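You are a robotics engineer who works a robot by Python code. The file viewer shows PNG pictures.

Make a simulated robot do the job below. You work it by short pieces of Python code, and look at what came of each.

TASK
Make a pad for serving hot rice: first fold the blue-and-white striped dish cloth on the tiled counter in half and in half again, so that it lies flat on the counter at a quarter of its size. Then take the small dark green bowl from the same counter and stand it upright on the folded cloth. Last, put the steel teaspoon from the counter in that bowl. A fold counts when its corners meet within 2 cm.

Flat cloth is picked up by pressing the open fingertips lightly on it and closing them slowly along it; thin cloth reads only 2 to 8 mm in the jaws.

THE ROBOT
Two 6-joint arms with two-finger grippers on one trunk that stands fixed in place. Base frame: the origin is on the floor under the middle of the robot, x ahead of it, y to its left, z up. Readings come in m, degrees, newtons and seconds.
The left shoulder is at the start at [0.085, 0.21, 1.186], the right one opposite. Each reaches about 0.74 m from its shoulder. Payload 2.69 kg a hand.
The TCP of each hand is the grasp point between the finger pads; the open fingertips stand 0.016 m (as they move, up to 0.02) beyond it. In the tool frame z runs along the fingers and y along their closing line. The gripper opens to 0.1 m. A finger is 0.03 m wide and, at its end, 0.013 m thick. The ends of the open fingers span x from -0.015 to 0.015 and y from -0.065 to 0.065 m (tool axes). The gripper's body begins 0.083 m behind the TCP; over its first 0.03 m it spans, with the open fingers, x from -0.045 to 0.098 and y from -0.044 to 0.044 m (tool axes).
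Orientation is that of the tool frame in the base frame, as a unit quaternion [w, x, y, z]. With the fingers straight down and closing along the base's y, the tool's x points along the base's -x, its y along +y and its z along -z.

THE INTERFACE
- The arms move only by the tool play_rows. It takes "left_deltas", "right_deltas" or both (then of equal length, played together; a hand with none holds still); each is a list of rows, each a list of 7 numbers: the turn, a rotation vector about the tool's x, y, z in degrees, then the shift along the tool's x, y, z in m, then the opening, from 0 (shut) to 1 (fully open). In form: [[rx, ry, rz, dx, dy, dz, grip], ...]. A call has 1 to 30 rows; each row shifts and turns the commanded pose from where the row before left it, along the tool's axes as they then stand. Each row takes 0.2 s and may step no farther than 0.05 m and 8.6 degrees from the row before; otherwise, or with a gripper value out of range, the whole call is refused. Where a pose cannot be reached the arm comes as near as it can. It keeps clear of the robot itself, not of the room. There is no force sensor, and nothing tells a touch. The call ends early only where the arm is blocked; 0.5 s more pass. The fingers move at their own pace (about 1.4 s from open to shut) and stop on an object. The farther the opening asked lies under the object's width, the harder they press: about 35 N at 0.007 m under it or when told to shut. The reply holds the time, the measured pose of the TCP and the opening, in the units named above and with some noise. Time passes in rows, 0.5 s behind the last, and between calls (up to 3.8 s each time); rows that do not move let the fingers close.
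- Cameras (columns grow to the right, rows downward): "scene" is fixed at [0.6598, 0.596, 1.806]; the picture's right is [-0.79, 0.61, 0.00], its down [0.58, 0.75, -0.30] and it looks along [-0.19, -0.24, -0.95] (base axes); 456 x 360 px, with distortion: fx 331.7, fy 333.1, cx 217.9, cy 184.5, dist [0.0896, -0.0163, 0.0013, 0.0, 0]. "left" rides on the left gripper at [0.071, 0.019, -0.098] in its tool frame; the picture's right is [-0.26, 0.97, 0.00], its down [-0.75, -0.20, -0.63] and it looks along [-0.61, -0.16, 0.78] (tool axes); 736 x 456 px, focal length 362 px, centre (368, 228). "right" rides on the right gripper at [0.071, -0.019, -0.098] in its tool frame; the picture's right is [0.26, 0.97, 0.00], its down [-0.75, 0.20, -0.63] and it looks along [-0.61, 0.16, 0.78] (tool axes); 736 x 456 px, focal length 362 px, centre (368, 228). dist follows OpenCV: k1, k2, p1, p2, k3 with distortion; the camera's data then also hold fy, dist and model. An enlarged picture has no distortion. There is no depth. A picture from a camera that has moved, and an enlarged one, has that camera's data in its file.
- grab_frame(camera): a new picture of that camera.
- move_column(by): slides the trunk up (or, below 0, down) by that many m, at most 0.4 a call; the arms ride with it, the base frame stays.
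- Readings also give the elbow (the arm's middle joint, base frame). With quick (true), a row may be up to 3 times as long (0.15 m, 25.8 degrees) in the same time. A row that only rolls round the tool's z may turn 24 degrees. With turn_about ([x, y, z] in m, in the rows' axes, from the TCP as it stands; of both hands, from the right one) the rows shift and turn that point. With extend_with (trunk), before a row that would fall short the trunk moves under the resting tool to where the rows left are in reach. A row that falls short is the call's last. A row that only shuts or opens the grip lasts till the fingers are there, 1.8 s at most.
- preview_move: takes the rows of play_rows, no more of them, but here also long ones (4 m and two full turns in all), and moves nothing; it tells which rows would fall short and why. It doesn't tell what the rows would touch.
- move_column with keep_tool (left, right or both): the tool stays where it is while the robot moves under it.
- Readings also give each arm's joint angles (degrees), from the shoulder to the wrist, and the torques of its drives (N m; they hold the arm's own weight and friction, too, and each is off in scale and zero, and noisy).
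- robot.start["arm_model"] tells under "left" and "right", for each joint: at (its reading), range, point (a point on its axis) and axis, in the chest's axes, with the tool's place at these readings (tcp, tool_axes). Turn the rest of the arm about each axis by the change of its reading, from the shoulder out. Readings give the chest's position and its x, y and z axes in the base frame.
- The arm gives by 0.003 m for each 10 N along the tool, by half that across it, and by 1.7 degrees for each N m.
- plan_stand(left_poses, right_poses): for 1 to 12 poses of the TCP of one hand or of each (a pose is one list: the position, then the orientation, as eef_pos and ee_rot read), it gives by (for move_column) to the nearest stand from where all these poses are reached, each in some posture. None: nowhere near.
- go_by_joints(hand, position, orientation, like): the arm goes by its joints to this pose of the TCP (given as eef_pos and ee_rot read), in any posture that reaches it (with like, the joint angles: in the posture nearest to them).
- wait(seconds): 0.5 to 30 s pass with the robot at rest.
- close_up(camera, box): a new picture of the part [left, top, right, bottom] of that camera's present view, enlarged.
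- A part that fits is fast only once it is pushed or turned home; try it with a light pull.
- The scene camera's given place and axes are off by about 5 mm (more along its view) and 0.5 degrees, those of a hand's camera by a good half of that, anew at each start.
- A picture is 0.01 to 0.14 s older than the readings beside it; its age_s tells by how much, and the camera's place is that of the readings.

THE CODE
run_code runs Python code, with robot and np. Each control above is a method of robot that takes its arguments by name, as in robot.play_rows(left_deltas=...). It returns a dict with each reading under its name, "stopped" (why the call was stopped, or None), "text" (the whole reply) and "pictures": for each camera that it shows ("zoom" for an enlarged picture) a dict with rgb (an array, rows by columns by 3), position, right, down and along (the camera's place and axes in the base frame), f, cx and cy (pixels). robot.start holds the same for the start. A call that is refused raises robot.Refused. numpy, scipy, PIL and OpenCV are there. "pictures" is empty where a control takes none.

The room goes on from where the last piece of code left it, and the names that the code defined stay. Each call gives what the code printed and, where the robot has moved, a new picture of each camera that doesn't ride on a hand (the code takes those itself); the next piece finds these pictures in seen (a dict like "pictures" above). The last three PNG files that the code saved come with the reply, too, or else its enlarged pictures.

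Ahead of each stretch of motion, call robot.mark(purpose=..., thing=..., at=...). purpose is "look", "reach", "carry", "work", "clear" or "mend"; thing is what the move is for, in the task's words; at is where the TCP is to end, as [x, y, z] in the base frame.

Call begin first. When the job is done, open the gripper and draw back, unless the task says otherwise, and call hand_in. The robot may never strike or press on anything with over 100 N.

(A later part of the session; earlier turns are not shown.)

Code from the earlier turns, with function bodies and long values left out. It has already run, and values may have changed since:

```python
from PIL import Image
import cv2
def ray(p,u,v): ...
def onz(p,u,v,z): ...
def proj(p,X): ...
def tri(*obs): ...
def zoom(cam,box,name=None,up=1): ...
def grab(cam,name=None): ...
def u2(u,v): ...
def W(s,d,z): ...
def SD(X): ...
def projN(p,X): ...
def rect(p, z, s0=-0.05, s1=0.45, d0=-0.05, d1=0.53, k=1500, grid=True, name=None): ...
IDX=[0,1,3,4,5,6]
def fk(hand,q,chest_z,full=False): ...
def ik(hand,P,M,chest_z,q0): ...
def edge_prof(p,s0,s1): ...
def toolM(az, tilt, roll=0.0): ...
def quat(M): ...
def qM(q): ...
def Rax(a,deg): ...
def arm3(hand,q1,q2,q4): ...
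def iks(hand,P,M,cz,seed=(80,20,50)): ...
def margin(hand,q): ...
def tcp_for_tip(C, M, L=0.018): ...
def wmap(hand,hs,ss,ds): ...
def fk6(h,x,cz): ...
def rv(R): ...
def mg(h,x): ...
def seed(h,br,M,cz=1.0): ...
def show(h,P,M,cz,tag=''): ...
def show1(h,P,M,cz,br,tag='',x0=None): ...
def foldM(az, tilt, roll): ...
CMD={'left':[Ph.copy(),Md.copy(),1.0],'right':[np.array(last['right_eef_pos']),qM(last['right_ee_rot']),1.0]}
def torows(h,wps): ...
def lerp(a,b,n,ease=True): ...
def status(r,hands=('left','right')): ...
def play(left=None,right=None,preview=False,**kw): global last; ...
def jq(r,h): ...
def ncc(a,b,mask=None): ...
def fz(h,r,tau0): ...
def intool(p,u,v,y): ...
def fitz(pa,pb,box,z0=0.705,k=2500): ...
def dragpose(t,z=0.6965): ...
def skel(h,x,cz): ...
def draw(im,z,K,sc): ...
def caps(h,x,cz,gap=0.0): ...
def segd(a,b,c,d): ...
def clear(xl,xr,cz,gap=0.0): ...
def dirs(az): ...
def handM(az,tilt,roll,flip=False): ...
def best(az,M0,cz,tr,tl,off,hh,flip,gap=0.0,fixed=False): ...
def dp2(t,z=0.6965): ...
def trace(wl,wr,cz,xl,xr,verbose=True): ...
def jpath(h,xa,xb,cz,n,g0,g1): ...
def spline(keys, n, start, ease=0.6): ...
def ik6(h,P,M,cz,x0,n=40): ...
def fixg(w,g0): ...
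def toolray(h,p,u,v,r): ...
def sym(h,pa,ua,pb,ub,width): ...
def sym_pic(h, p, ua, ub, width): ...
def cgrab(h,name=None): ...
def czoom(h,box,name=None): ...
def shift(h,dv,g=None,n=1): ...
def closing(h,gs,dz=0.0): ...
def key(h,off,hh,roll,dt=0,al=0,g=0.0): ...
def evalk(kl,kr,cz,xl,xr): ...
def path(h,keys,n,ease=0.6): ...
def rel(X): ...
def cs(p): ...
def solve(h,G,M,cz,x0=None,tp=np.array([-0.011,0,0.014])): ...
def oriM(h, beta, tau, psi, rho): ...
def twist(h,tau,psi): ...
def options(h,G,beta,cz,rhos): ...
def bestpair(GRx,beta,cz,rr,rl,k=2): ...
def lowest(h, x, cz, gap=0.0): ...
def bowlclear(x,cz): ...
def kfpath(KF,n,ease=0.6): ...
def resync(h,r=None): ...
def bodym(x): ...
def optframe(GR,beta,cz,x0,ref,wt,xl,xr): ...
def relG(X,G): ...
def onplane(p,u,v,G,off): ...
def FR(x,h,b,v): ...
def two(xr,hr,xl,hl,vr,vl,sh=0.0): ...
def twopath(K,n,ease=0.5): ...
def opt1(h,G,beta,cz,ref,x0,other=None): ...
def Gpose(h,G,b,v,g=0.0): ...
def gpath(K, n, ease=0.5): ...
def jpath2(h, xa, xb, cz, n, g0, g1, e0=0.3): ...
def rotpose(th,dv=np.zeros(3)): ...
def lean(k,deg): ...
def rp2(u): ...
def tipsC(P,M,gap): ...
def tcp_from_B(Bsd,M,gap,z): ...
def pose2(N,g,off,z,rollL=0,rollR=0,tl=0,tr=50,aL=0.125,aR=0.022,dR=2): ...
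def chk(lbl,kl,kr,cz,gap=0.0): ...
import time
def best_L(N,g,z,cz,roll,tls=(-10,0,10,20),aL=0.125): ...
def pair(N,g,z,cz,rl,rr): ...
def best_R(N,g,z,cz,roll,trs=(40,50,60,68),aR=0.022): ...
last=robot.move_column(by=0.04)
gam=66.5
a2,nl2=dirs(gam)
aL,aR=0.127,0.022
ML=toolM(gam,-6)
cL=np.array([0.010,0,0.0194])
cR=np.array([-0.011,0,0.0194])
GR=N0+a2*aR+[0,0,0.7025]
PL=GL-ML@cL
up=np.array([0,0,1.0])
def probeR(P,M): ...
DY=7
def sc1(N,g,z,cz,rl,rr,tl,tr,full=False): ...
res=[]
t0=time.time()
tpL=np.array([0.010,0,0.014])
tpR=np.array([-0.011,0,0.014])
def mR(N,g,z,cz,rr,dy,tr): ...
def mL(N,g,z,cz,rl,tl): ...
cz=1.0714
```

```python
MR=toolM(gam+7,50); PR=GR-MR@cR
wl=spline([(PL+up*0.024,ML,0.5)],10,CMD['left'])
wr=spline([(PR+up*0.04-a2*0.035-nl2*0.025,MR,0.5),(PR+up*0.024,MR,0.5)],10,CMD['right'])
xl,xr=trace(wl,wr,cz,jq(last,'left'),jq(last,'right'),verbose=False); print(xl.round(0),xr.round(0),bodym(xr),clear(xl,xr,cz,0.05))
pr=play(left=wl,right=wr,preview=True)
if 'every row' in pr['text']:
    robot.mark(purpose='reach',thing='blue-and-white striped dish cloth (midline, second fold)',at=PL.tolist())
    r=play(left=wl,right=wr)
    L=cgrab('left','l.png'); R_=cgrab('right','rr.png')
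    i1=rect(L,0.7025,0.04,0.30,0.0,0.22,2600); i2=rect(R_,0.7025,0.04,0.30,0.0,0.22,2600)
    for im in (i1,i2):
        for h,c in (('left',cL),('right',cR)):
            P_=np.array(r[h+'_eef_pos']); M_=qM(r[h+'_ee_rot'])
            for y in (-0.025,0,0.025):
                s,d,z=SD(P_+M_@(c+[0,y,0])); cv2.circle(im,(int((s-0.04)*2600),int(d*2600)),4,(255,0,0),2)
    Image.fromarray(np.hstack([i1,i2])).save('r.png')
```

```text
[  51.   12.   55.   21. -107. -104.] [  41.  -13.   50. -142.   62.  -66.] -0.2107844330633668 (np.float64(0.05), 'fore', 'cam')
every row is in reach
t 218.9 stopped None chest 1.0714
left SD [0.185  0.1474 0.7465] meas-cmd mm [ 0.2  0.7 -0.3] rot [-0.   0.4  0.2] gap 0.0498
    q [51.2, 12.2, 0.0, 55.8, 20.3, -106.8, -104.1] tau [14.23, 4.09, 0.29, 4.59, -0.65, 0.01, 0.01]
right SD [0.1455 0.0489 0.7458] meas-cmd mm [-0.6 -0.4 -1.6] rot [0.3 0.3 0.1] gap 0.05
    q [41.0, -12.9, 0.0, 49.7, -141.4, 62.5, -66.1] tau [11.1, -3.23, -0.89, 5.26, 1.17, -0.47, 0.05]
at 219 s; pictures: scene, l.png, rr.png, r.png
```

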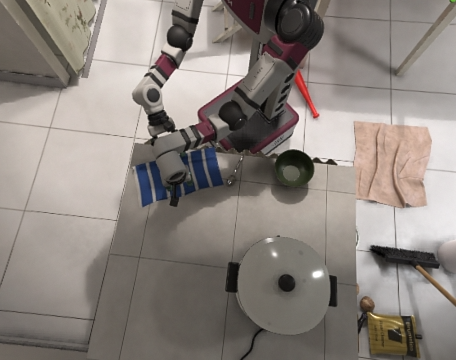

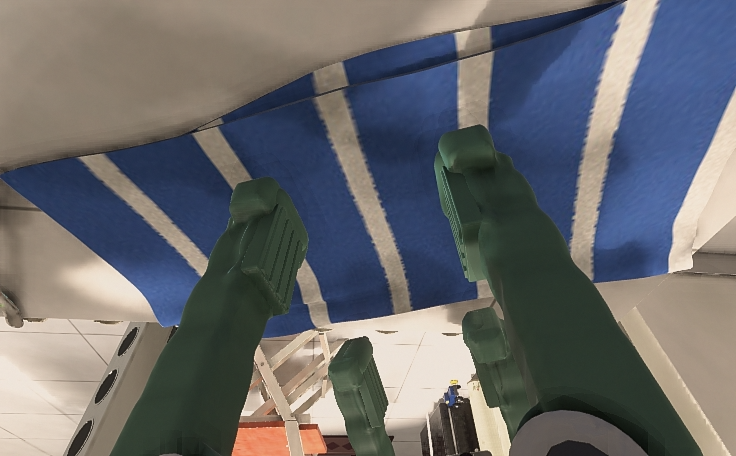

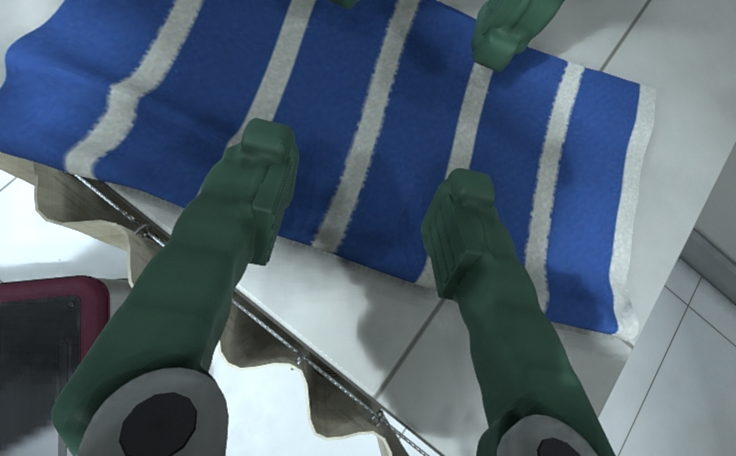

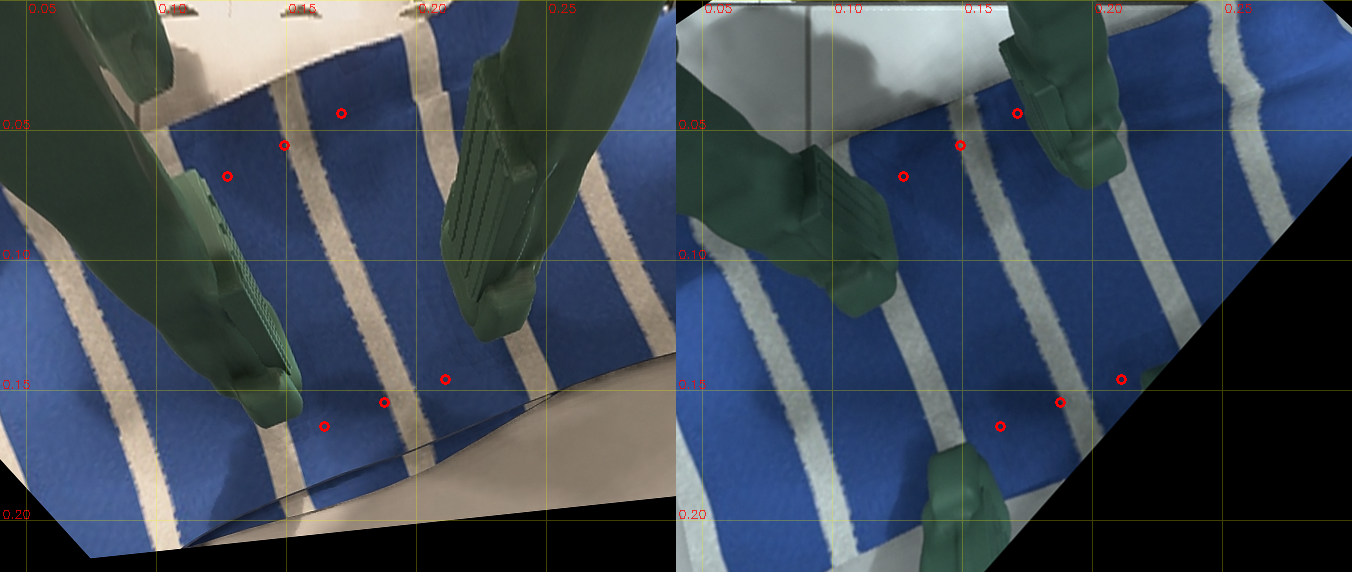

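```python
resync('left'); resync('right')
tauL=np.array(last['left_joint torques'])[IDX]; tauR=np.array(last['right_joint torques'])[IDX]
PL=PL+nl2*0.0015; PR=PR+nl2*0.0015
wl=lerp(tuple(CMD['left']),(PL-up*0.0035,ML,0.5),5,'out'); wr=lerp(tuple(CMD['right']),(PR-up*0.0035,MR,0.5),5,'out')
pr=play(left=wl,right=wr,preview=True)
if 'every row' in pr['text']:
    r=play(left=wl,right=wr)
    print('fz',fz('left',r,tauL),fz('right',r,tauR))
    L=cgrab('left','l.png'); R_=cgrab('right','rr.png')
```

```text
every row is in reach
t 220.4 stopped None chest 1.0718
left SD [0.186  0.1472 0.7225] meas-cmd mm [0.7 0.6 3.2] rot [ 0.   0.1 -0.3] gap 0.0498
    q [51.0, 11.7, 0.0, 50.0, 19.8, -101.2, -105.4] tau [11.76, 2.44, 0.27, 2.64, -0.32, 0.23, -0.02]
right SD [0.1466 0.0489 0.7229] meas-cmd mm [-0.  -0.3  3. ] rot [-0.1 -0.   0. ] gap 0.05
    q [41.0, -13.1, 0.0, 43.5, -139.8, 57.4, -70.1] tau [9.74, -2.54, -1.02, 3.7, 0.56, -0.02, 0.02]
fz 6.3328404277761425 3.7998374094650713
at 221 s; pictures: scene, l.png, rr.png
```

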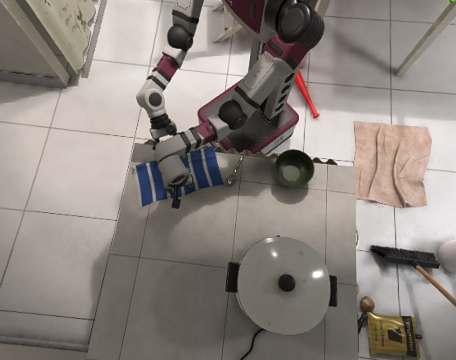

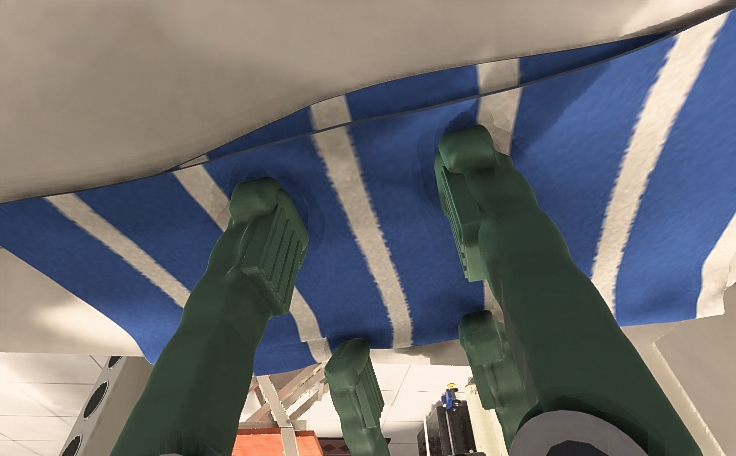

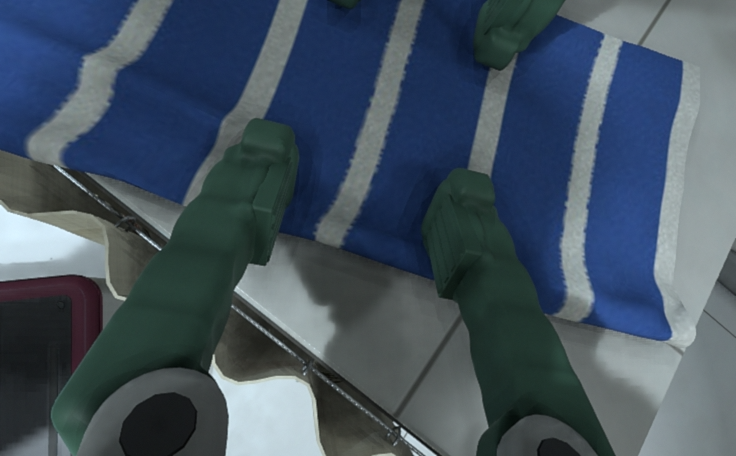

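```python
ext=lambda gap:0.0194-1.72*(gap-0.047)**2
PL0=CMD['left'][0].copy(); PR0=CMD['right'][0].copy()
def closing(gs,i0=0):
    wl=[];wr=[]
    for i,g in enumerate(gs):
        de=max(0.0194-ext(max(g*0.1,0.006)),0.0002*(i+1+i0))*0.8
        wl.append((PL0+ML[:,2]*de,ML,g)); wr.append((PR0+MR[:,2]*de,MR,g))
    return wl,wr
wl,wr=closing([0.45,0.40,0.35,0.30,0.25,0.20])
robot.mark(purpose='work',thing='blue-and-white striped dish cloth (pinch the midline)',at=wl[-1][0].tolist())
r=play(left=wl,right=wr)
print('fz',fz('left',r,tauL),fz('right',r,tauR))
L=cgrab('left','l.png'); R_=cgrab('right','rr.png')
```

```text
t 246.3 stopped None chest 1.0716
left SD [0.1867 0.1444 0.7199] meas-cmd mm [-1.7 -0.8  1.6] rot [-0.4  0.3 -0.3] gap 0.0186
    q [50.1, 11.4, 0.0, 51.6, 19.5, -101.6, -105.1] tau [12.13, 2.91, 0.34, 3.22, -0.42, 0.18, -0.01]
right SD [0.1471 0.0486 0.7224] meas-cmd mm [-0.8 -0.8  3.1] rot [-0.4 -0.1 -0.1] gap 0.018
    q [41.1, -13.1, 0.0, 43.2, -139.8, 57.1, -70.4] tau [9.5, -2.51, -0.95, 4.1, 0.51, -0.08, 0.09]
fz 5.06407583236412 3.7502216184024153
at 246 s; pictures: scene, l.png, rr.png
```

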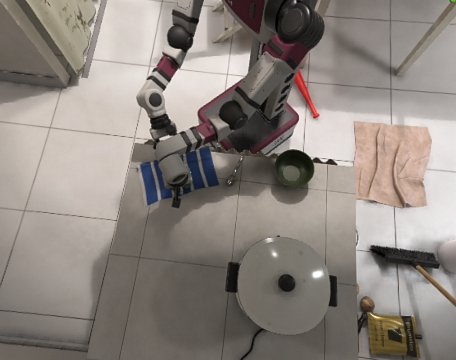

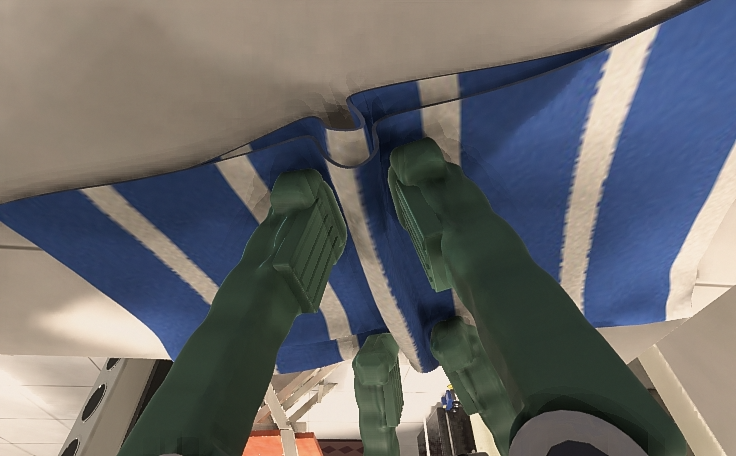

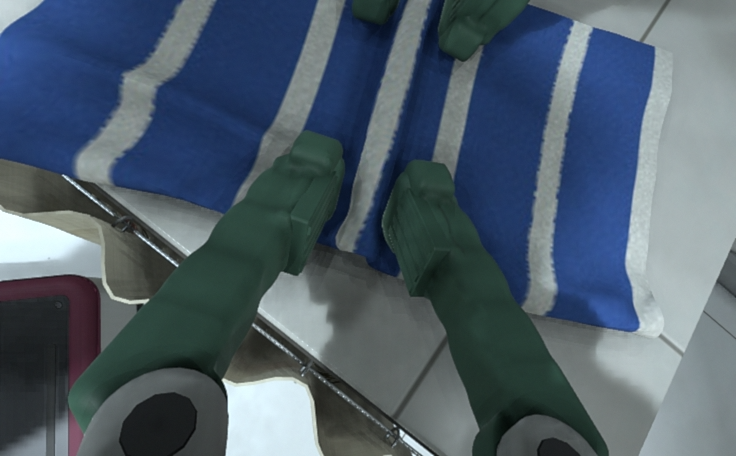

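```python
wl=[(PL0+ML[:,2]*0.0028,ML,0.0)]; wr=[(PR0+MR[:,2]*0.0026,MR,0.0)]
r=play(left=wl,right=wr)
print('fz',fz('left',r,tauL),fz('right',r,tauR))
L=cgrab('left','l.png'); R_=cgrab('right','rr.png')
```

```text
t 247.4 stopped None chest 1.0716
left SD [0.1854 0.1445 0.7202] meas-cmd mm [-0.6 -1.4  3.6] rot [-0.   0.1 -0.4] gap 0.0044
    q [50.5, 11.3, 0.0, 50.5, 19.4, -101.2, -105.2] tau [12.63, 3.37, 0.29, 3.1, -0.46, 0.12, 0.0]
right SD [0.1489 0.0498 0.7216] meas-cmd mm [-1.6  0.1  3.4] rot [-0.4 -0.4 -0.1] gap 0.0031
    q [41.4, -13.3, 0.0, 42.5, -140.1, 56.7, -70.3] tau [9.49, -3.01, -1.05, 4.16, 0.39, 0.08, 0.09]
fz 4.133169668129327 3.526371317684796
at 247 s; pictures: scene, l.png, rr.png
```

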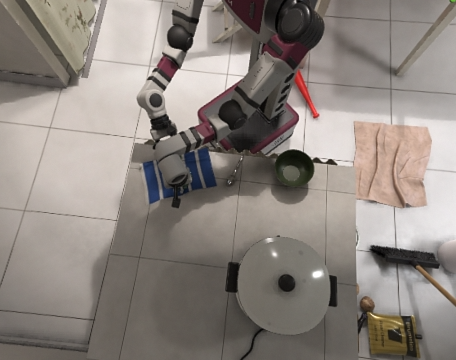

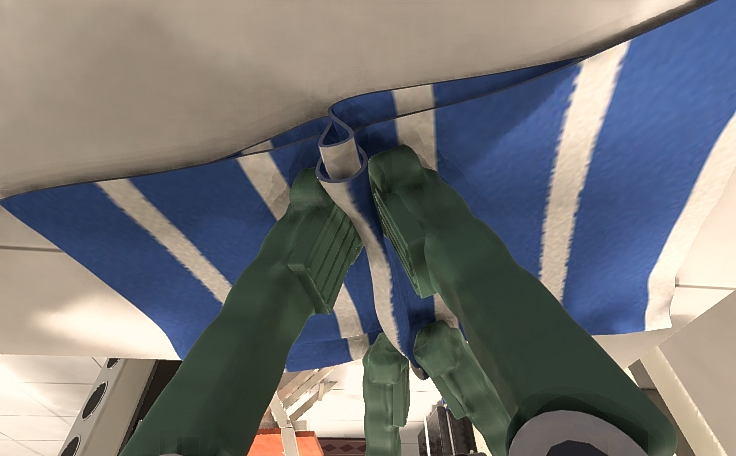

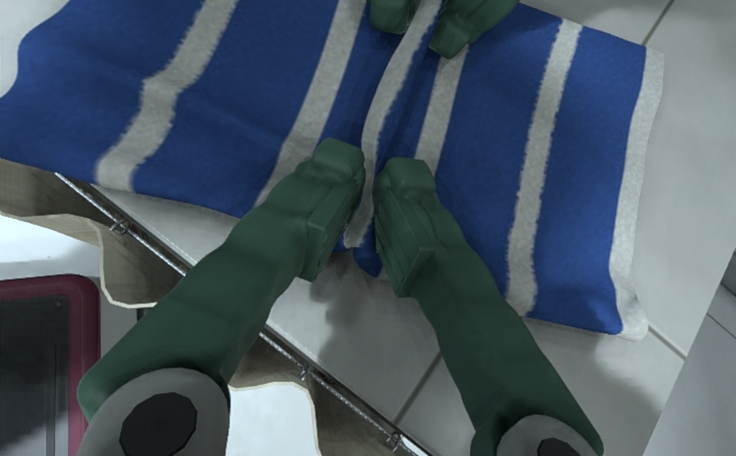

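```python
GLn=np.array(last['left_eef_pos'])+ML@tpL; GRn=np.array(last['right_eef_pos'])+MR@tpR
D0=np.linalg.norm((GLn-GRn)[:2]); g0_=np.degrees(np.arctan2(*(GLn-GRn)[1::-1])); print(SD(GLn),SD(GRn),D0,g0_)
DS=D0+0.0025
def hold(p):
    # p: s,d of the right pinch, ridge azimuth, pinch height, left roll, right roll, right yaw, left tilt, right tilt
    s,d,g,z,rl,rr,dy,tl,tr=p; a,nl=dirs(g); G=W(s,d,z)
    Ml=foldM(g,tl,rl); Mr=Rax(a,rr)@toolM(g+dy,tr)
    return (G+a*DS-Ml@tpL,Ml,0.0),(G-Mr@tpR,Mr,0.0)
def ppath(keys,n,ease=0.6):
    from scipy.interpolate import PchipInterpolator
    K=np.array(keys,float); dl=np.linalg.norm(np.diff(K[:,[0,1,3]],axis=0),axis=1)+1e-4
    f=PchipInterpolator(np.r_[0,np.cumsum(dl)]/dl.sum(),K)
    ps=[f(min(1,(1-ease)*t+ease*(3*t*t-2*t**3))) for t in np.arange(1,n+1)/n]
    hs=[hold(p) for p in ps]; return [h[0] for h in hs],[h[1] for h in hs],ps
gF=80; aF,nF=dirs(gF)
Gend=W(0.145,0.028,0)+aF*aR; Gtop=Gend-nF*0.145
sr,dr,zr=SD(GRn); st,dt_,_=SD(Gtop); print(SD(Gend),SD(Gtop))
keys=[(sr,dr,g0_,zr,0,0,7,-6,50),(sr-0.004,dr+0.002,g0_,0.74,-2,0,7,-6,50),(sr-0.03,dr+0.022,70,0.80,-10,-8,6,-6,50),(sr-0.07,dr+0.052,76,0.845,-19,-20,3,-6,50),(st,dt_,gF,0.857,-25,-29,0,-6,50)]
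wl,wr,ps=ppath(keys,22,0.5)
def trace2(wl,wr,step=2):
    xl,xr=jq(last,'left'),jq(last,'right'); c=last['chest position'][2]
    for i in range(len(wl)):
        xl,el,_=ik6('left',wl[i][0],wl[i][1],c,xl,60); xr,er,_=ik6('right',wr[i][0],wr[i][1],c,xr,60)
        if i%step==step-1 or i==len(wl)-1: print(i,xl.round(0).astype(int),'m%.0f b%.0f'%(mg('left',xl),bodym(xl)),xr.round(0).astype(int),'m%.0f b%.1f'%(mg('right',xr),bodym(xr)),'e%.4f'%max(el,er),'%.3f %s-%s'%clear(xl,xr,c,wl[i][2]*0.1))
trace2(wl,wr)
pr=play(left=wl,right=wr,preview=True)
```

```text
[0.1885 0.1524 0.7052] [0.1507 0.053  0.7042] 0.10639377858356379 65.84068626370284
[0.1576 0.046  0.    ] [0.0388 0.1292 0.    ]
1 [  50   12   54   20 -104 -106] m11 b28 [  40  -14   47 -142   60  -67] m9 b-0.9 e0.0000 0.050 fore-cam
3 [  50   13   58   21 -107 -104] m8 b28 [  41  -13   51 -143   63  -64] m10 b-0.5 e0.0000 0.049 fore-cam
5 [  51   14   62   23 -109 -103] m6 b29 [  42  -13   53 -143   65  -62] m10 b0.4 e0.0000 0.050 fore-cam
7 [  51   15   65   25 -110 -100] m5 b31 [  45  -12   54 -144   67  -62] m11 b2.0 e0.0000 0.051 fore-cam
9 [  52   16   68   27 -110  -97] m5 b32 [  49  -11   54 -144   68  -63] m12 b4.1 e0.0000 0.054 fore-cam
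11 [  53   17   70   28 -109  -95] m6 b34 [  52  -10   52 -143   67  -65] m13 b6.4 e0.0000 0.056 fore-cam
13 [  55   18   70   29 -108  -92] m7 b35 [  56   -9   50 -142   65  -68] m14 b8.7 e0.0000 0.058 fore-cam
15 [  56   18   69   28 -105  -91] m10 b35 [  59   -7   46 -141   62  -72] m16 b10.9 e0.0000 0.060 fore-cam
17 [  58   18   66   27 -101  -90] m14 b36 [  61   -6   41 -138   58  -78] m17 b12.9 e0.0000 0.062 fore-cam
19 [ 59  17  63  26 -97 -89] m18 b35 [  64   -5   35 -135   54  -83] m18 b14.7 e0.0000 0.064 fore-cam
21 [ 61  17  60  25 -94 -89] m21 b35 [  66   -4   30 -131   50  -89] m19 b16.1 e0.0000 0.065 fore-cam
right hand would fall short: row 1 (row 1: the arm would meet the robot's body; short by 0.004 m and 0.0 degrees; another posture of the arm reaches the last pose; with extend_with the robot looks for a place from which the rows are in reach)
at 247 s; pictures: scene
```

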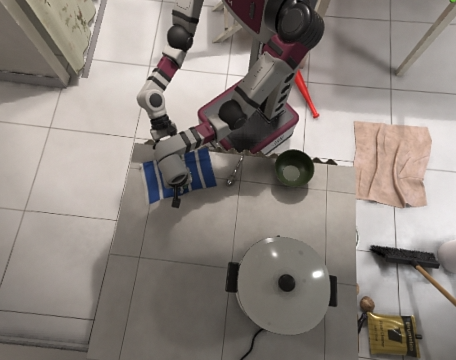

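```python
keys=[(sr-0.003,dr+0.002,g0_,zr,0,0,8,-6,50),(sr-0.010,dr+0.006,g0_,0.74,-2,0,8,-6,50),(sr-0.034,dr+0.024,70,0.80,-10,-8,6,-6,50),(sr-0.07,dr+0.052,76,0.845,-19,-20,3,-6,50),(st,dt_,gF,0.857,-25,-29,0,-6,50)]
wl,wr,ps=ppath(keys,22,0.5)
pr=play(left=wl,right=wr,preview=True)
if 'every row' in pr['text']:
    robot.mark(purpose='work',thing='blue-and-white striped dish cloth (second fold: lift by the midline)',at=wl[-1][0].tolist())
    r=play(left=wl,right=wr)
    L=cgrab('left','l.png'); R_=cgrab('right','rr.png'); zoom('scene',[100,120,220,220],'z.png')
```

```text
every row is in reach
t 252.3 stopped None chest 1.0714
left SD [0.101  0.209  0.8698] meas-cmd mm [ 1.2  0.4 -0.8] rot [ 0.4 -0.  -0.1] gap 0.0027
    q [61.2, 16.5, 0.0, 59.0, 25.3, -93.9, -89.3] tau [15.73, 6.04, 0.31, 3.96, -1.14, 0.55, -0.03]
right SD [0.0425 0.1231 0.8725] meas-cmd mm [2.1 0.4 0.3] rot [-0.  -0.6 -0.1] gap 0.0026
    q [67.2, -4.2, 0.0, 28.1, -131.0, 50.0, -89.0] tau [14.0, 2.57, -0.72, 5.15, 0.85, -0.61, 0.03]
at 253 s; pictures: scene, l.png, rr.png, z.png
```

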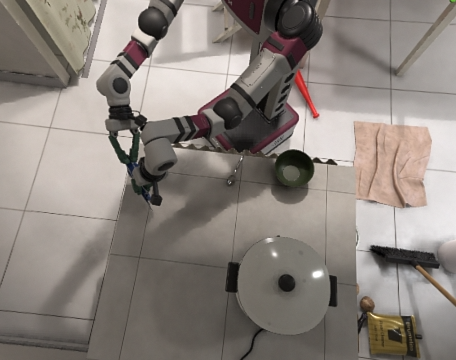

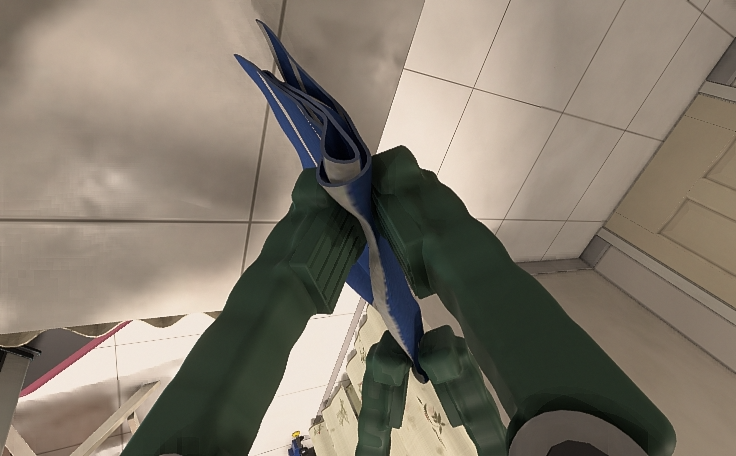

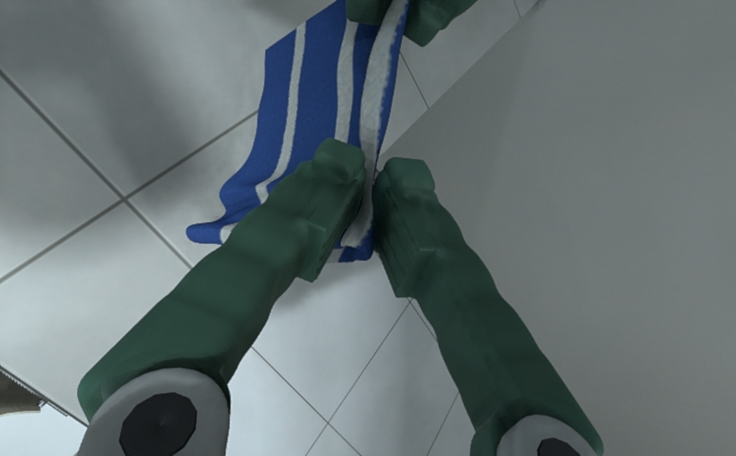

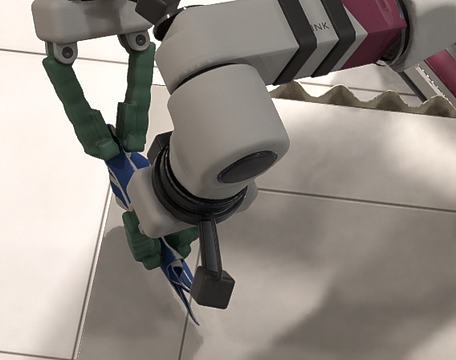

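```python
zl=czoom('left',[200,0,440,200],'z1.png'); zr=czoom('right',[160,0,440,300],'z2.png'); zs=zoom('scene',[120,152,164,212],'z3.png')
```

```text
at 258 s; pictures: z1.png, z2.png, z3.png
```

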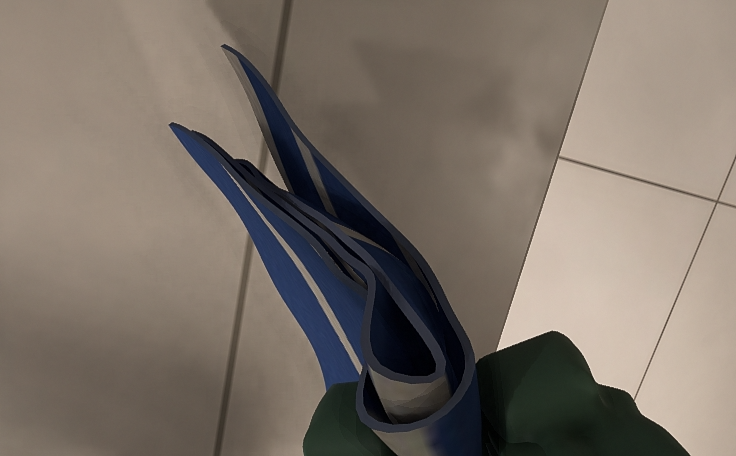

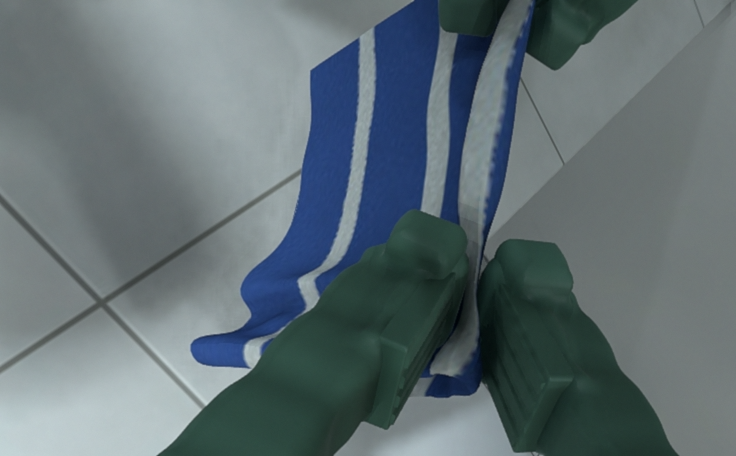

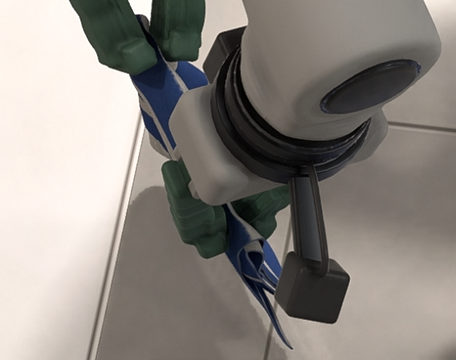

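```python
zs_=cs(zs)
Gn=np.array(last['right_eef_pos'])+qM(last['right_ee_rot'])@tpR
def RF(X): v=np.array(X)-Gn; return np.array([v@aF,v@nF,X[2]]).round(4)
try:
    print('A',tri(zl,(224,46),zs_,(291,349)))
except Exception as e: print(e)
for nm,uv in (('A',(224,46)),('D',(171,125)),('C',(192,132)),('B?',(236,160))):
    print(nm,[RF(onz(zl,*uv,z)) for z in (0.725,0.735,0.745)])
for nm,uv in (('A',(291,349)),('D',(276,322))):
    print('scene',nm,[RF(onz(zs_,*uv,z)) for z in (0.725,0.745)])
for nm,uv in (('D',(311,70)),('mid',(298,195)),('w1',(241,290)),('w2',(250,320)),('Q',(191,348))):
    print('right',nm,[RF(onz(zr,*uv,z)) for z in (0.725,0.735,0.745)])
print('Lpinch',RF(np.array(last['left_eef_pos'])+qM(last['left_ee_rot'])@tpL))
```

```text
too many values to unpack (expected 3)
A [array([ 0.1372, -0.0063,  0.725 ]), array([ 0.1391, -0.0049,  0.735 ]), array([ 0.1409, -0.0035,  0.745 ])]
D [array([0.1263, 0.0136, 0.725 ]), array([0.1287, 0.0141, 0.735 ]), array([0.131 , 0.0146, 0.745 ])]
C [array([0.123 , 0.0097, 0.725 ]), array([0.1255, 0.0104, 0.735 ]), array([0.128 , 0.0111, 0.745 ])]
B? [array([0.1129, 0.0027, 0.725 ]), array([0.1159, 0.0037, 0.735 ]), array([0.1188, 0.0047, 0.745 ])]
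scene A [array([ 0.1344, -0.0059,  0.725 ]), array([ 0.1405, -0.0046,  0.745 ])]
scene D [array([ 0.1165, -0.0069,  0.725 ]), array([ 0.1229, -0.0056,  0.745 ])]
right D [array([0.1364, 0.0139, 0.725 ]), array([0.1296, 0.0168, 0.735 ]), array([0.1228, 0.0196, 0.745 ])]
right mid [array([0.075 , 0.0055, 0.725 ]), array([0.0708, 0.0087, 0.735 ]), array([0.0665, 0.0119, 0.745 ])]
right w1 [array([0.0239, 0.0191, 0.725 ]), array([0.0217, 0.0217, 0.735 ]), array([0.0195, 0.0243, 0.745 ])]
right w2 [array([0.0124, 0.0123, 0.725 ]), array([0.0107, 0.0152, 0.735 ]), array([0.009 , 0.0181, 0.745 ])]
right Q [array([-0.0053,  0.032 ,  0.725 ]), array([-0.0063,  0.0341,  0.735 ]), array([-0.0073,  0.0362,  0.745 ])]
Lpinch [0.1089 0.001  0.8562]
at 258 s; pictures: none, as the robot has not moved
```

```python
Gt=Gn.copy(); Gt[2]=0; Gt=W(st,dt_,0)
def hold2(p):
    # p: travel x, shift y along the ridge, azimuth, left pinch height, right pinch height, left roll, right roll, right yaw, left tilt, right tilt
    x,y,g,zl_,zr_,rl,rr,dy,tl,tr=p; a,nl=dirs(g); G=Gt+nF*x+aF*y+[0,0,zr_]
    dz=zl_-zr_; dl=np.degrees(np.arcsin(dz/DS))
    Ml=foldM(g,tl+dl*0.7,rl); Mr=Rax(a,rr)@toolM(g+dy,tr+dl*0.7)
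    return (G+a*np.sqrt(DS**2-dz**2)+[0,0,dz]-Ml@tpL,Ml,0.0),(G-Mr@tpR,Mr,0.0)
xl0,xr0=jq(last,'left'),jq(last,'right')
def tst(p):
    kl,kr=hold2(p); c=last['chest position'][2]
    xl,el,_=ik6('left',kl[0],kl[1],c,xl0,80); xr,er,_=ik6('right',kr[0],kr[1],c,xr0,80)
    print(p,xl.round(0).astype(int),'m%.0f'%mg('left',xl),xr.round(0).astype(int),'m%.0f b%.1f'%(mg('right',xr),bodym(xr)),'e%.3f %.3f'%(el,er),'%.3f'%clear(xl,xr,c)[0],'low',lowest('left',xl,c)[0],lowest('right',xr,c)[0])
for p in [(-0.02,0,80,0.832,0.844,-30,-35,0,-6,50),(-0.03,0,80,0.832,0.844,-32,-40,-3,-6,50),(-0.03,-0.01,80,0.832,0.844,-32,-40,-3,-6,50),(-0.04,-0.01,80,0.832,0.844,-35,-45,-5,-6,50),
          (0.16,0.01,80,0.712,0.712,-25,-3,12,-6,50),(0.17,0.015,82,0.712,0.712,-25,0,12,-6,50),(0.18,0.02,84,0.712,0.712,-25,0,12,-6,50),(0.18,0.02,84,0.712,0.712,-25,0,12,-6,45),(0.19,0.03,86,0.712,0.712,-25,0,12,-6,48)]: tst(p)
```

```text
(-0.02, 0, 80, 0.832, 0.844, -30, -35, 0, -6, 50) [ 60  17  54  31 -83 -94] m32 [  69   -5   21 -133   42  -94] m18 b16.2 e0.000 0.000 0.066 low 0.147 0.15
(-0.03, 0, 80, 0.832, 0.844, -32, -40, -3, -6, 50) [ 61  17  51  31 -80 -95] m35 [  66   -6   25 -134   36  -95] m17 b14.4 e0.000 0.000 0.068 low 0.146 0.147
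(-0.03, -0.01, 80, 0.832, 0.844, -32, -40, -3, -6, 50) [ 60  16  53  30 -80 -94] m35 [  63   -5   30 -137   39  -93] m18 b14.4 e0.000 0.000 0.068 low 0.146 0.147
(-0.04, -0.01, 80, 0.832, 0.844, -35, -45, -5, -6, 50) [ 60  16  52  30 -76 -95] m39 [  62   -6   29 -134   32  -99] m17 b13.2 e0.000 0.000 0.069 low 0.144 0.143
(0.16, 0.01, 80, 0.712, 0.712, -25, -3, 12, -6, 50) [ 19  15 103  23 -96 -90] m19 [  49  -12   31 -132   64  -89] m11 b2.8 e0.000 0.000 0.068 low 0.03 0.032
(0.17, 0.015, 82, 0.712, 0.712, -25, 0, 12, -6, 50) [ 17  15 106  23 -96 -87] m19 [  52  -13   24 -129   64  -91] m10 b3.6 e0.000 0.000 0.068 low 0.03 0.033
(0.18, 0.02, 84, 0.712, 0.712, -25, 0, 12, -6, 50) [ 14  16 109  23 -97 -85] m18 [  52  -14   24 -129   65  -92] m9 b2.8 e0.000 0.000 0.068 low 0.03 0.033
(0.18, 0.02, 84, 0.712, 0.712, -25, 0, 12, -6, 45) [ 14  16 109  23 -97 -85] m18 [  54  -14   26 -136   66  -86] m9 b2.4 e0.000 0.000 0.067 low 0.03 0.035
(0.19, 0.03, 86, 0.712, 0.712, -25, 0, 12, -6, 48) [ 12  18 112  24 -96 -83] m19 [  55  -15   20 -131   64  -92] m8 b2.2 e0.000 0.000 0.068 low 0.03 0.034
at 258 s; pictures: none, as the robot has not moved
```

```python
def ppath2(keys,n,ease=0.6):
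    from scipy.interpolate import PchipInterpolator
    K=np.array(keys,float); dl=np.linalg.norm(np.diff(K[:,[0,1,3]],axis=0),axis=1)+1e-4
    f=PchipInterpolator(np.r_[0,np.cumsum(dl)]/dl.sum(),K)
    ps=[f(min(1,(1-ease)*t+ease*(3*t*t-2*t**3))) for t in np.arange(1,n+1)/n]
    hs=[hold2(p) for p in ps]; return [h[0] for h in hs],[h[1] for h in hs],ps
k0=(0,0,80,0.857,0.857,-25,-29,0,-6,50)
k1=(-0.035,-0.008,80,0.834,0.845,-32,-41,-3,-6,50)
k2=(-0.012,-0.006,80,0.826,0.838,-30,-35,-1,-6,50)
k3=(0.014,-0.004,80,0.815,0.827,-28,-28,1,-6,50)
k4=(0.036,-0.002,80,0.799,0.809,-27,-23,3,-6,50)
w1l,w1r,_=ppath2([k0,k1],6,0.9); w2l,w2r,_=ppath2([k1,k2,k3,k4],8,0.4)
wl=w1l+w2l; wr=w1r+w2r
trace2(wl,wr,3)
pr=play(left=wl,right=wr,preview=True)
if 'every row' in pr['text']:
    robot.mark(purpose='work',thing='blue-and-white striped dish cloth (second fold: lay it down)',at=wl[-1][0].tolist())
    r=play(left=wl,right=wr)
    L=cgrab('left','l.png'); R_=cgrab('right','rr.png'); zoom('scene',[110,135,190,220],'z.png')
```

```text
2 [ 61  16  56  27 -87 -91] m28 b35 [  65   -5   29 -133   44  -92] m18 b15.5 e0.0000 0.067 fore-cam
5 [ 62  16  50  29 -79 -95] m36 b35 [  65   -5   26 -133   36  -97] m18 b14.9 e0.0000 0.069 f-1-f-1
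8 [ 56  17  61  30 -86 -92] m29 b34 [  63   -6   33 -139   47  -87] m17 b14.0 e0.0000 0.066 fore-cam
11 [ 49  17  71  30 -92 -90] m23 b32 [  62   -6   35 -140   55  -83] m17 b12.8 e0.0000 0.064 fore-cam
13 [ 46  17  75  29 -93 -89] m22 b31 [  61   -7   35 -138   56  -83] m16 b12.1 e0.0000 0.064 fore-cam
every row is in reach
t 265.2 stopped None chest 1.0714
left SD [0.1312 0.185  0.8122] meas-cmd mm [-0.6 -0.1 -0.6] rot [-0.  -0.2 -0.7] gap 0.0027
    q [46.1, 16.4, 0.0, 75.8, 28.9, -93.0, -88.4] tau [14.67, 3.88, 0.31, 4.24, -0.72, 0.58, -0.03]
right SD [0.0714 0.1008 0.8268] meas-cmd mm [-0.2  0.   1.5] rot [-0.4 -0.4 -0.1] gap 0.0026
    q [60.4, -6.8, 0.0, 36.1, -139.6, 56.7, -82.1] tau [13.7, -0.24, -0.94, 5.53, 1.05, -0.6, 0.03]
at 266 s; pictures: scene, l.png, rr.png, z.png
```

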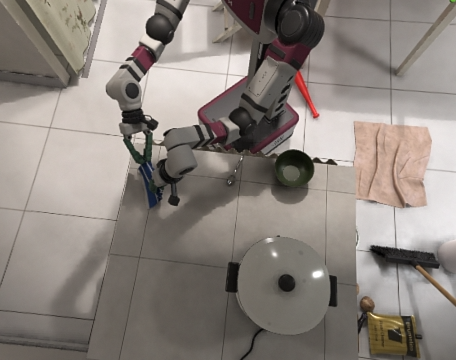

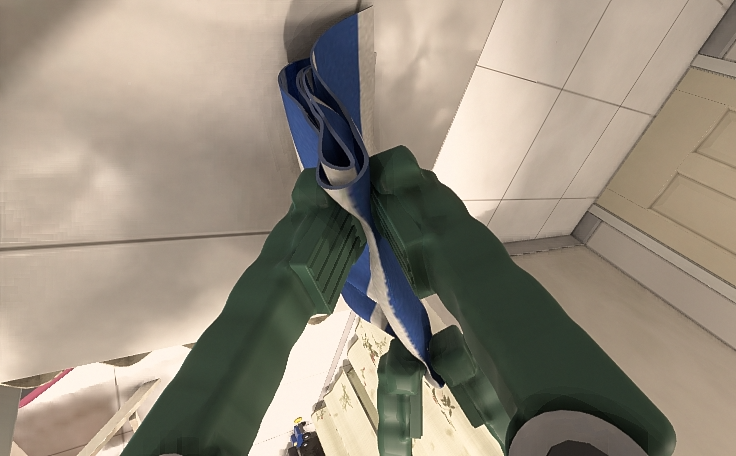

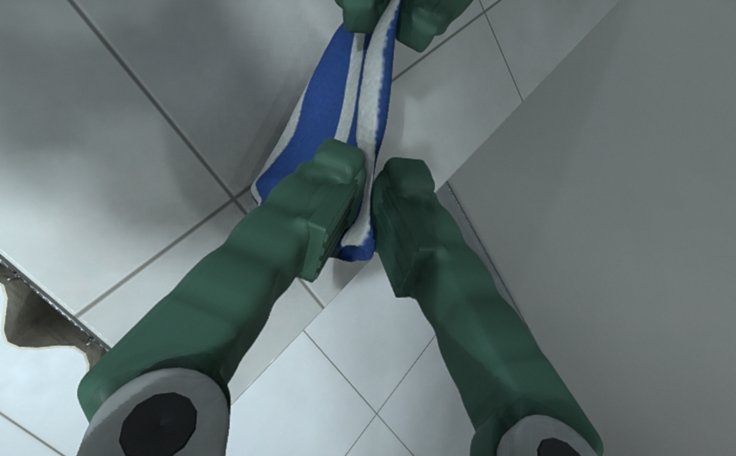

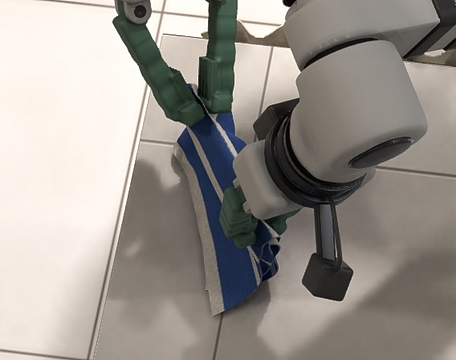

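```python
zl=czoom('left',[220,0,460,200],'z1.png'); zr=czoom('right',[200,60,440,300],'z2.png'); zs=zoom('scene',[128,155,172,215],'z3.png')
```

```text
at 271 s; pictures: z1.png, z2.png, z3.png
```

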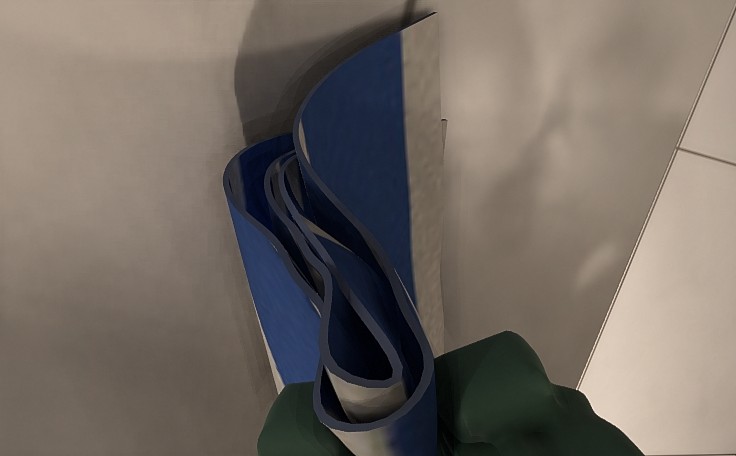

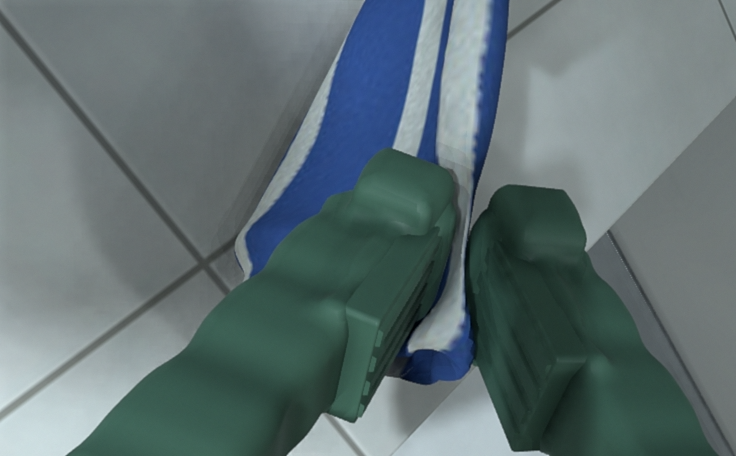

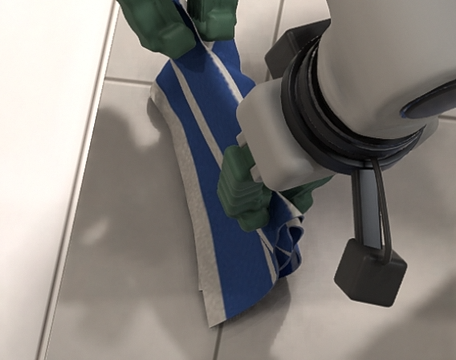

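```python
def TF(X): v=np.array(X)-Gt; return np.array([v@nF,v@aF,X[2]]).round(4)
zs_=cs(zs)
print('A',TF(onz(zl,436,13,0.705)),'B',TF(onz(zl,446,120,0.704)))
print('scene A',TF(onz(zs_,209,327,0.705)),'B',TF(onz(zs_,197,290,0.704)),'P',TF(onz(zs_,151,95,0.71)))
k5=(0.065,0.0,80,0.774,0.780,-26,-17,5,-6,50)
k6=(0.10,0.004,80,0.744,0.746,-25,-11,8,-6,50)
k7=(0.13,0.007,80,0.723,0.723,-25,-7,10,-6,50)
k8=(0.152,0.009,80,0.714,0.714,-25,-5,11,-6,50)
wl,wr,_=ppath2([k4,k5,k6,k7,k8],14,0.5)
trace2(wl,wr,3)
xl,xr=trace(wl,wr,last['chest position'][2],jq(last,'left'),jq(last,'right'),verbose=False); print('bowl',bowlclear(xl,last['chest position'][2]),SD(fk6('left',xl,last['chest position'][2])[2][2]))
pr=play(left=wl,right=wr,preview=True)
```

```text
A [-0.0251  0.1207  0.705 ] B [-0.022   0.0977  0.704 ]
scene A [-0.0255  0.1178  0.705 ] B [-0.0228  0.0946  0.704 ] P [ 0.0017 -0.0232  0.71  ]
2 [ 42  16  80  27 -94 -89] m21 b29 [  59   -7   34 -137   58  -84] m16 b10.9 e0.0000 0.065 fore-cam
5 [ 36  15  86  25 -95 -89] m20 b26 [  57   -8   31 -134   59  -87] m15 b9.1 e0.0000 0.067 fore-cam
8 [ 29  14  92  23 -95 -89] m20 b24 [  54  -10   28 -131   60  -90] m13 b7.1 e0.0000 0.068 f1-f1
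11 [ 23  14  98  23 -95 -90] m20 b22 [  51  -11   30 -132   62  -90] m12 b4.5 e0.0000 0.068 f1-f1
13 [ 21  14 101  23 -95 -90] m20 b21 [  48  -12   33 -133   63  -88] m11 b2.8 e0.0000 0.068 f1-f1
bowl 0.082 [ 0.4562 -0.083   0.8212]
every row is in reach
at 275 s; pictures: scene
```

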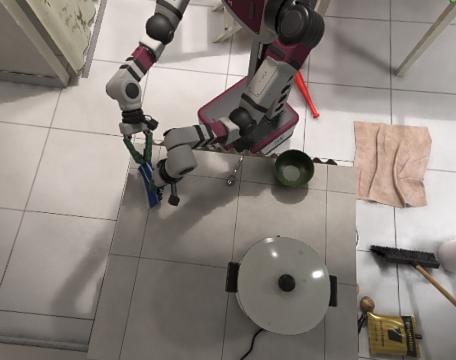

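```python
robot.mark(purpose='work',thing='blue-and-white striped dish cloth (second fold: lay it down)',at=wl[-1][0].tolist())
r=play(left=wl,right=wr)
L=cgrab('left','l.png'); R_=cgrab('right','rr.png')
Sd=zoom('scene',[118,130,238,220]); rect(cs(Sd),0.704,-0.03,0.40,-0.03,0.28,2600,name='c.png')
```

```text
t 278.4 stopped None chest 1.0714
left SD [0.2304 0.1272 0.7266] meas-cmd mm [ 0.  -1.2 -1. ] rot [ 0.2 -0.1 -0.1] gap 0.0027
    q [21.0, 14.0, 0.0, 100.8, 22.8, -95.6, -89.6] tau [10.69, 2.87, 0.24, 4.22, -0.58, 0.45, 0.03]
right SD [0.1678 0.0491 0.7354] meas-cmd mm [1.8 2.7 4. ] rot [-0.2 -0.2  0.3] gap 0.0026
    q [48.9, -12.5, 0.0, 33.0, -133.8, 63.3, -87.4] tau [11.42, -2.1, -0.9, 5.12, 1.12, -0.15, 0.06]
at 279 s; pictures: scene, l.png, rr.png, c.png
```

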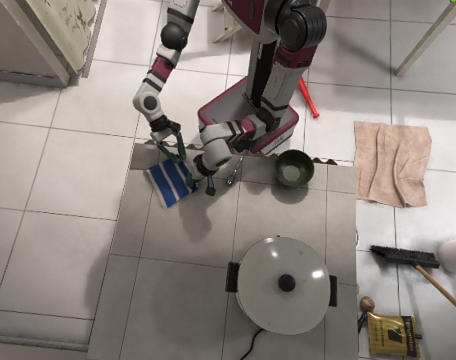

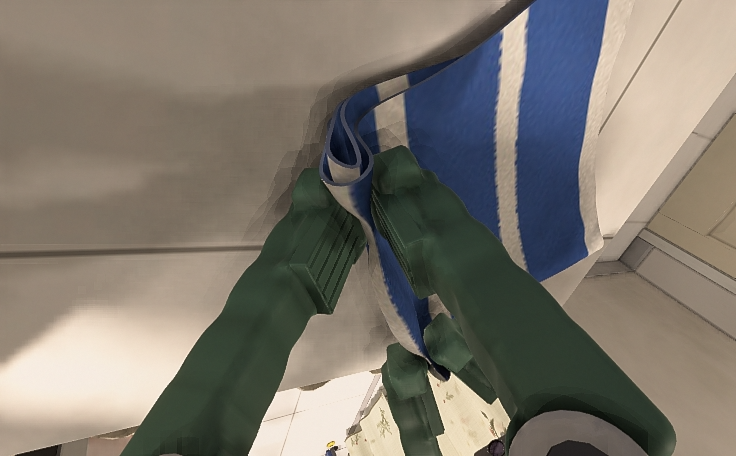

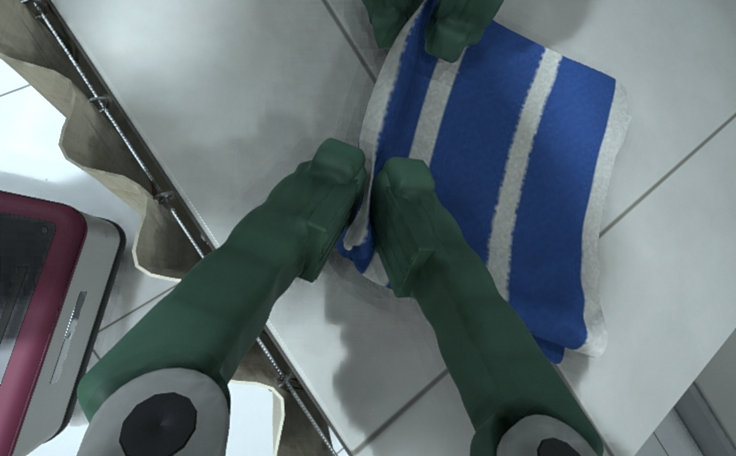

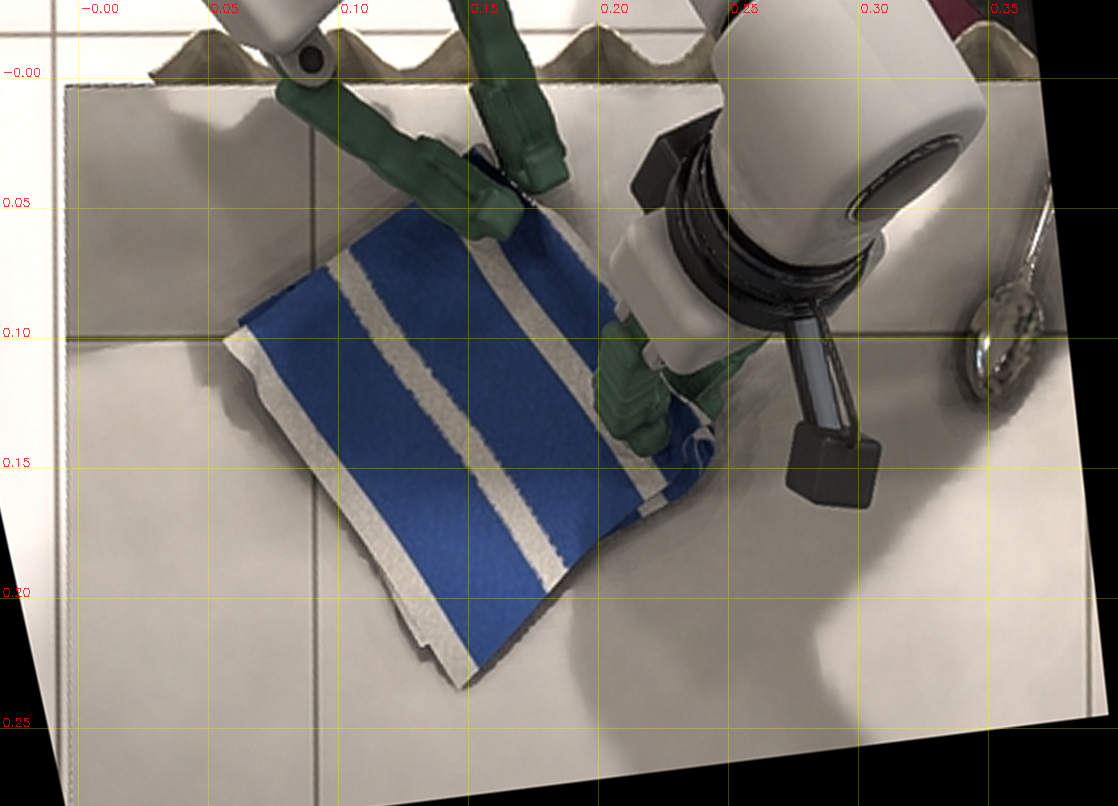

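```python
def sh(h,v,g): return (CMD[h][0]+v,CMD[h][1],g)
steps=[(0.001,0.002,0.25),(0.005,0.006,0.3),(0.010,0.011,0.3),(0.015,0.018,0.3),(0.019,0.028,0.3),(0.021,0.038,0.3),(0.022,0.045,0.3)]
wl=[sh('left',nF*o+up*z,g) for o,z,g in steps]
wr=[sh('right',nF*min(o,0.014)+up*(z-0.002)-aF*max(0,z-0.018)*0.8,g) for o,z,g in steps]
trace2(wl,wr,3)
pr=play(left=wl,right=wr,preview=True)
if 'every row' in pr['text']:
    robot.mark(purpose='clear',thing='blue-and-white striped dish cloth',at=wl[-1][0].tolist())
    r=play(left=wl,right=wr)
    L=cgrab('left','l.png'); R_=cgrab('right','rr.png')
    Sd=zoom('scene',[118,130,238,220]); rect(cs(Sd),0.704,-0.03,0.40,-0.03,0.28,2600,name='c.png')
```

```text
2 [ 20  15 105  24 -98 -88] m17 b22 [  45  -13   41 -137   67  -84] m10 b0.7 e0.0000 0.066 f1-f1
5 [  20   18  112   27 -104  -85] m11 b24 [  41  -13   55 -140   76  -79] m10 b0.1 e0.0000 0.082 f1-f1
6 [  20   18  113   28 -105  -84] m10 b25 [  41  -12   57 -140   78  -78] m11 b0.4 e0.0000 0.088 f1-f1
every row is in reach
t 285.1 stopped None chest 1.0714
left SD [0.2498 0.1162 0.7711] meas-cmd mm [ 0.2  0.9 -1.5] rot [ 0.1 -0.1 -0.5] gap 0.0297
    q [20.3, 18.0, 0.0, 113.1, 27.6, -105.6, -83.2] tau [9.14, 3.89, 0.44, 3.7, -0.47, 0.52, 0.01]
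right SD [0.1662 0.0218 0.7739] meas-cmd mm [ 1.1  1.1 -0.5] rot [-0.3 -0.4  0.2] gap 0.0296
    q [40.7, -12.5, 0.0, 57.8, -140.3, 78.2, -76.8] tau [11.23, -2.79, -0.42, 4.95, 1.24, -0.39, 0.07]
at 285 s; pictures: scene, l.png, rr.png, c.png
```

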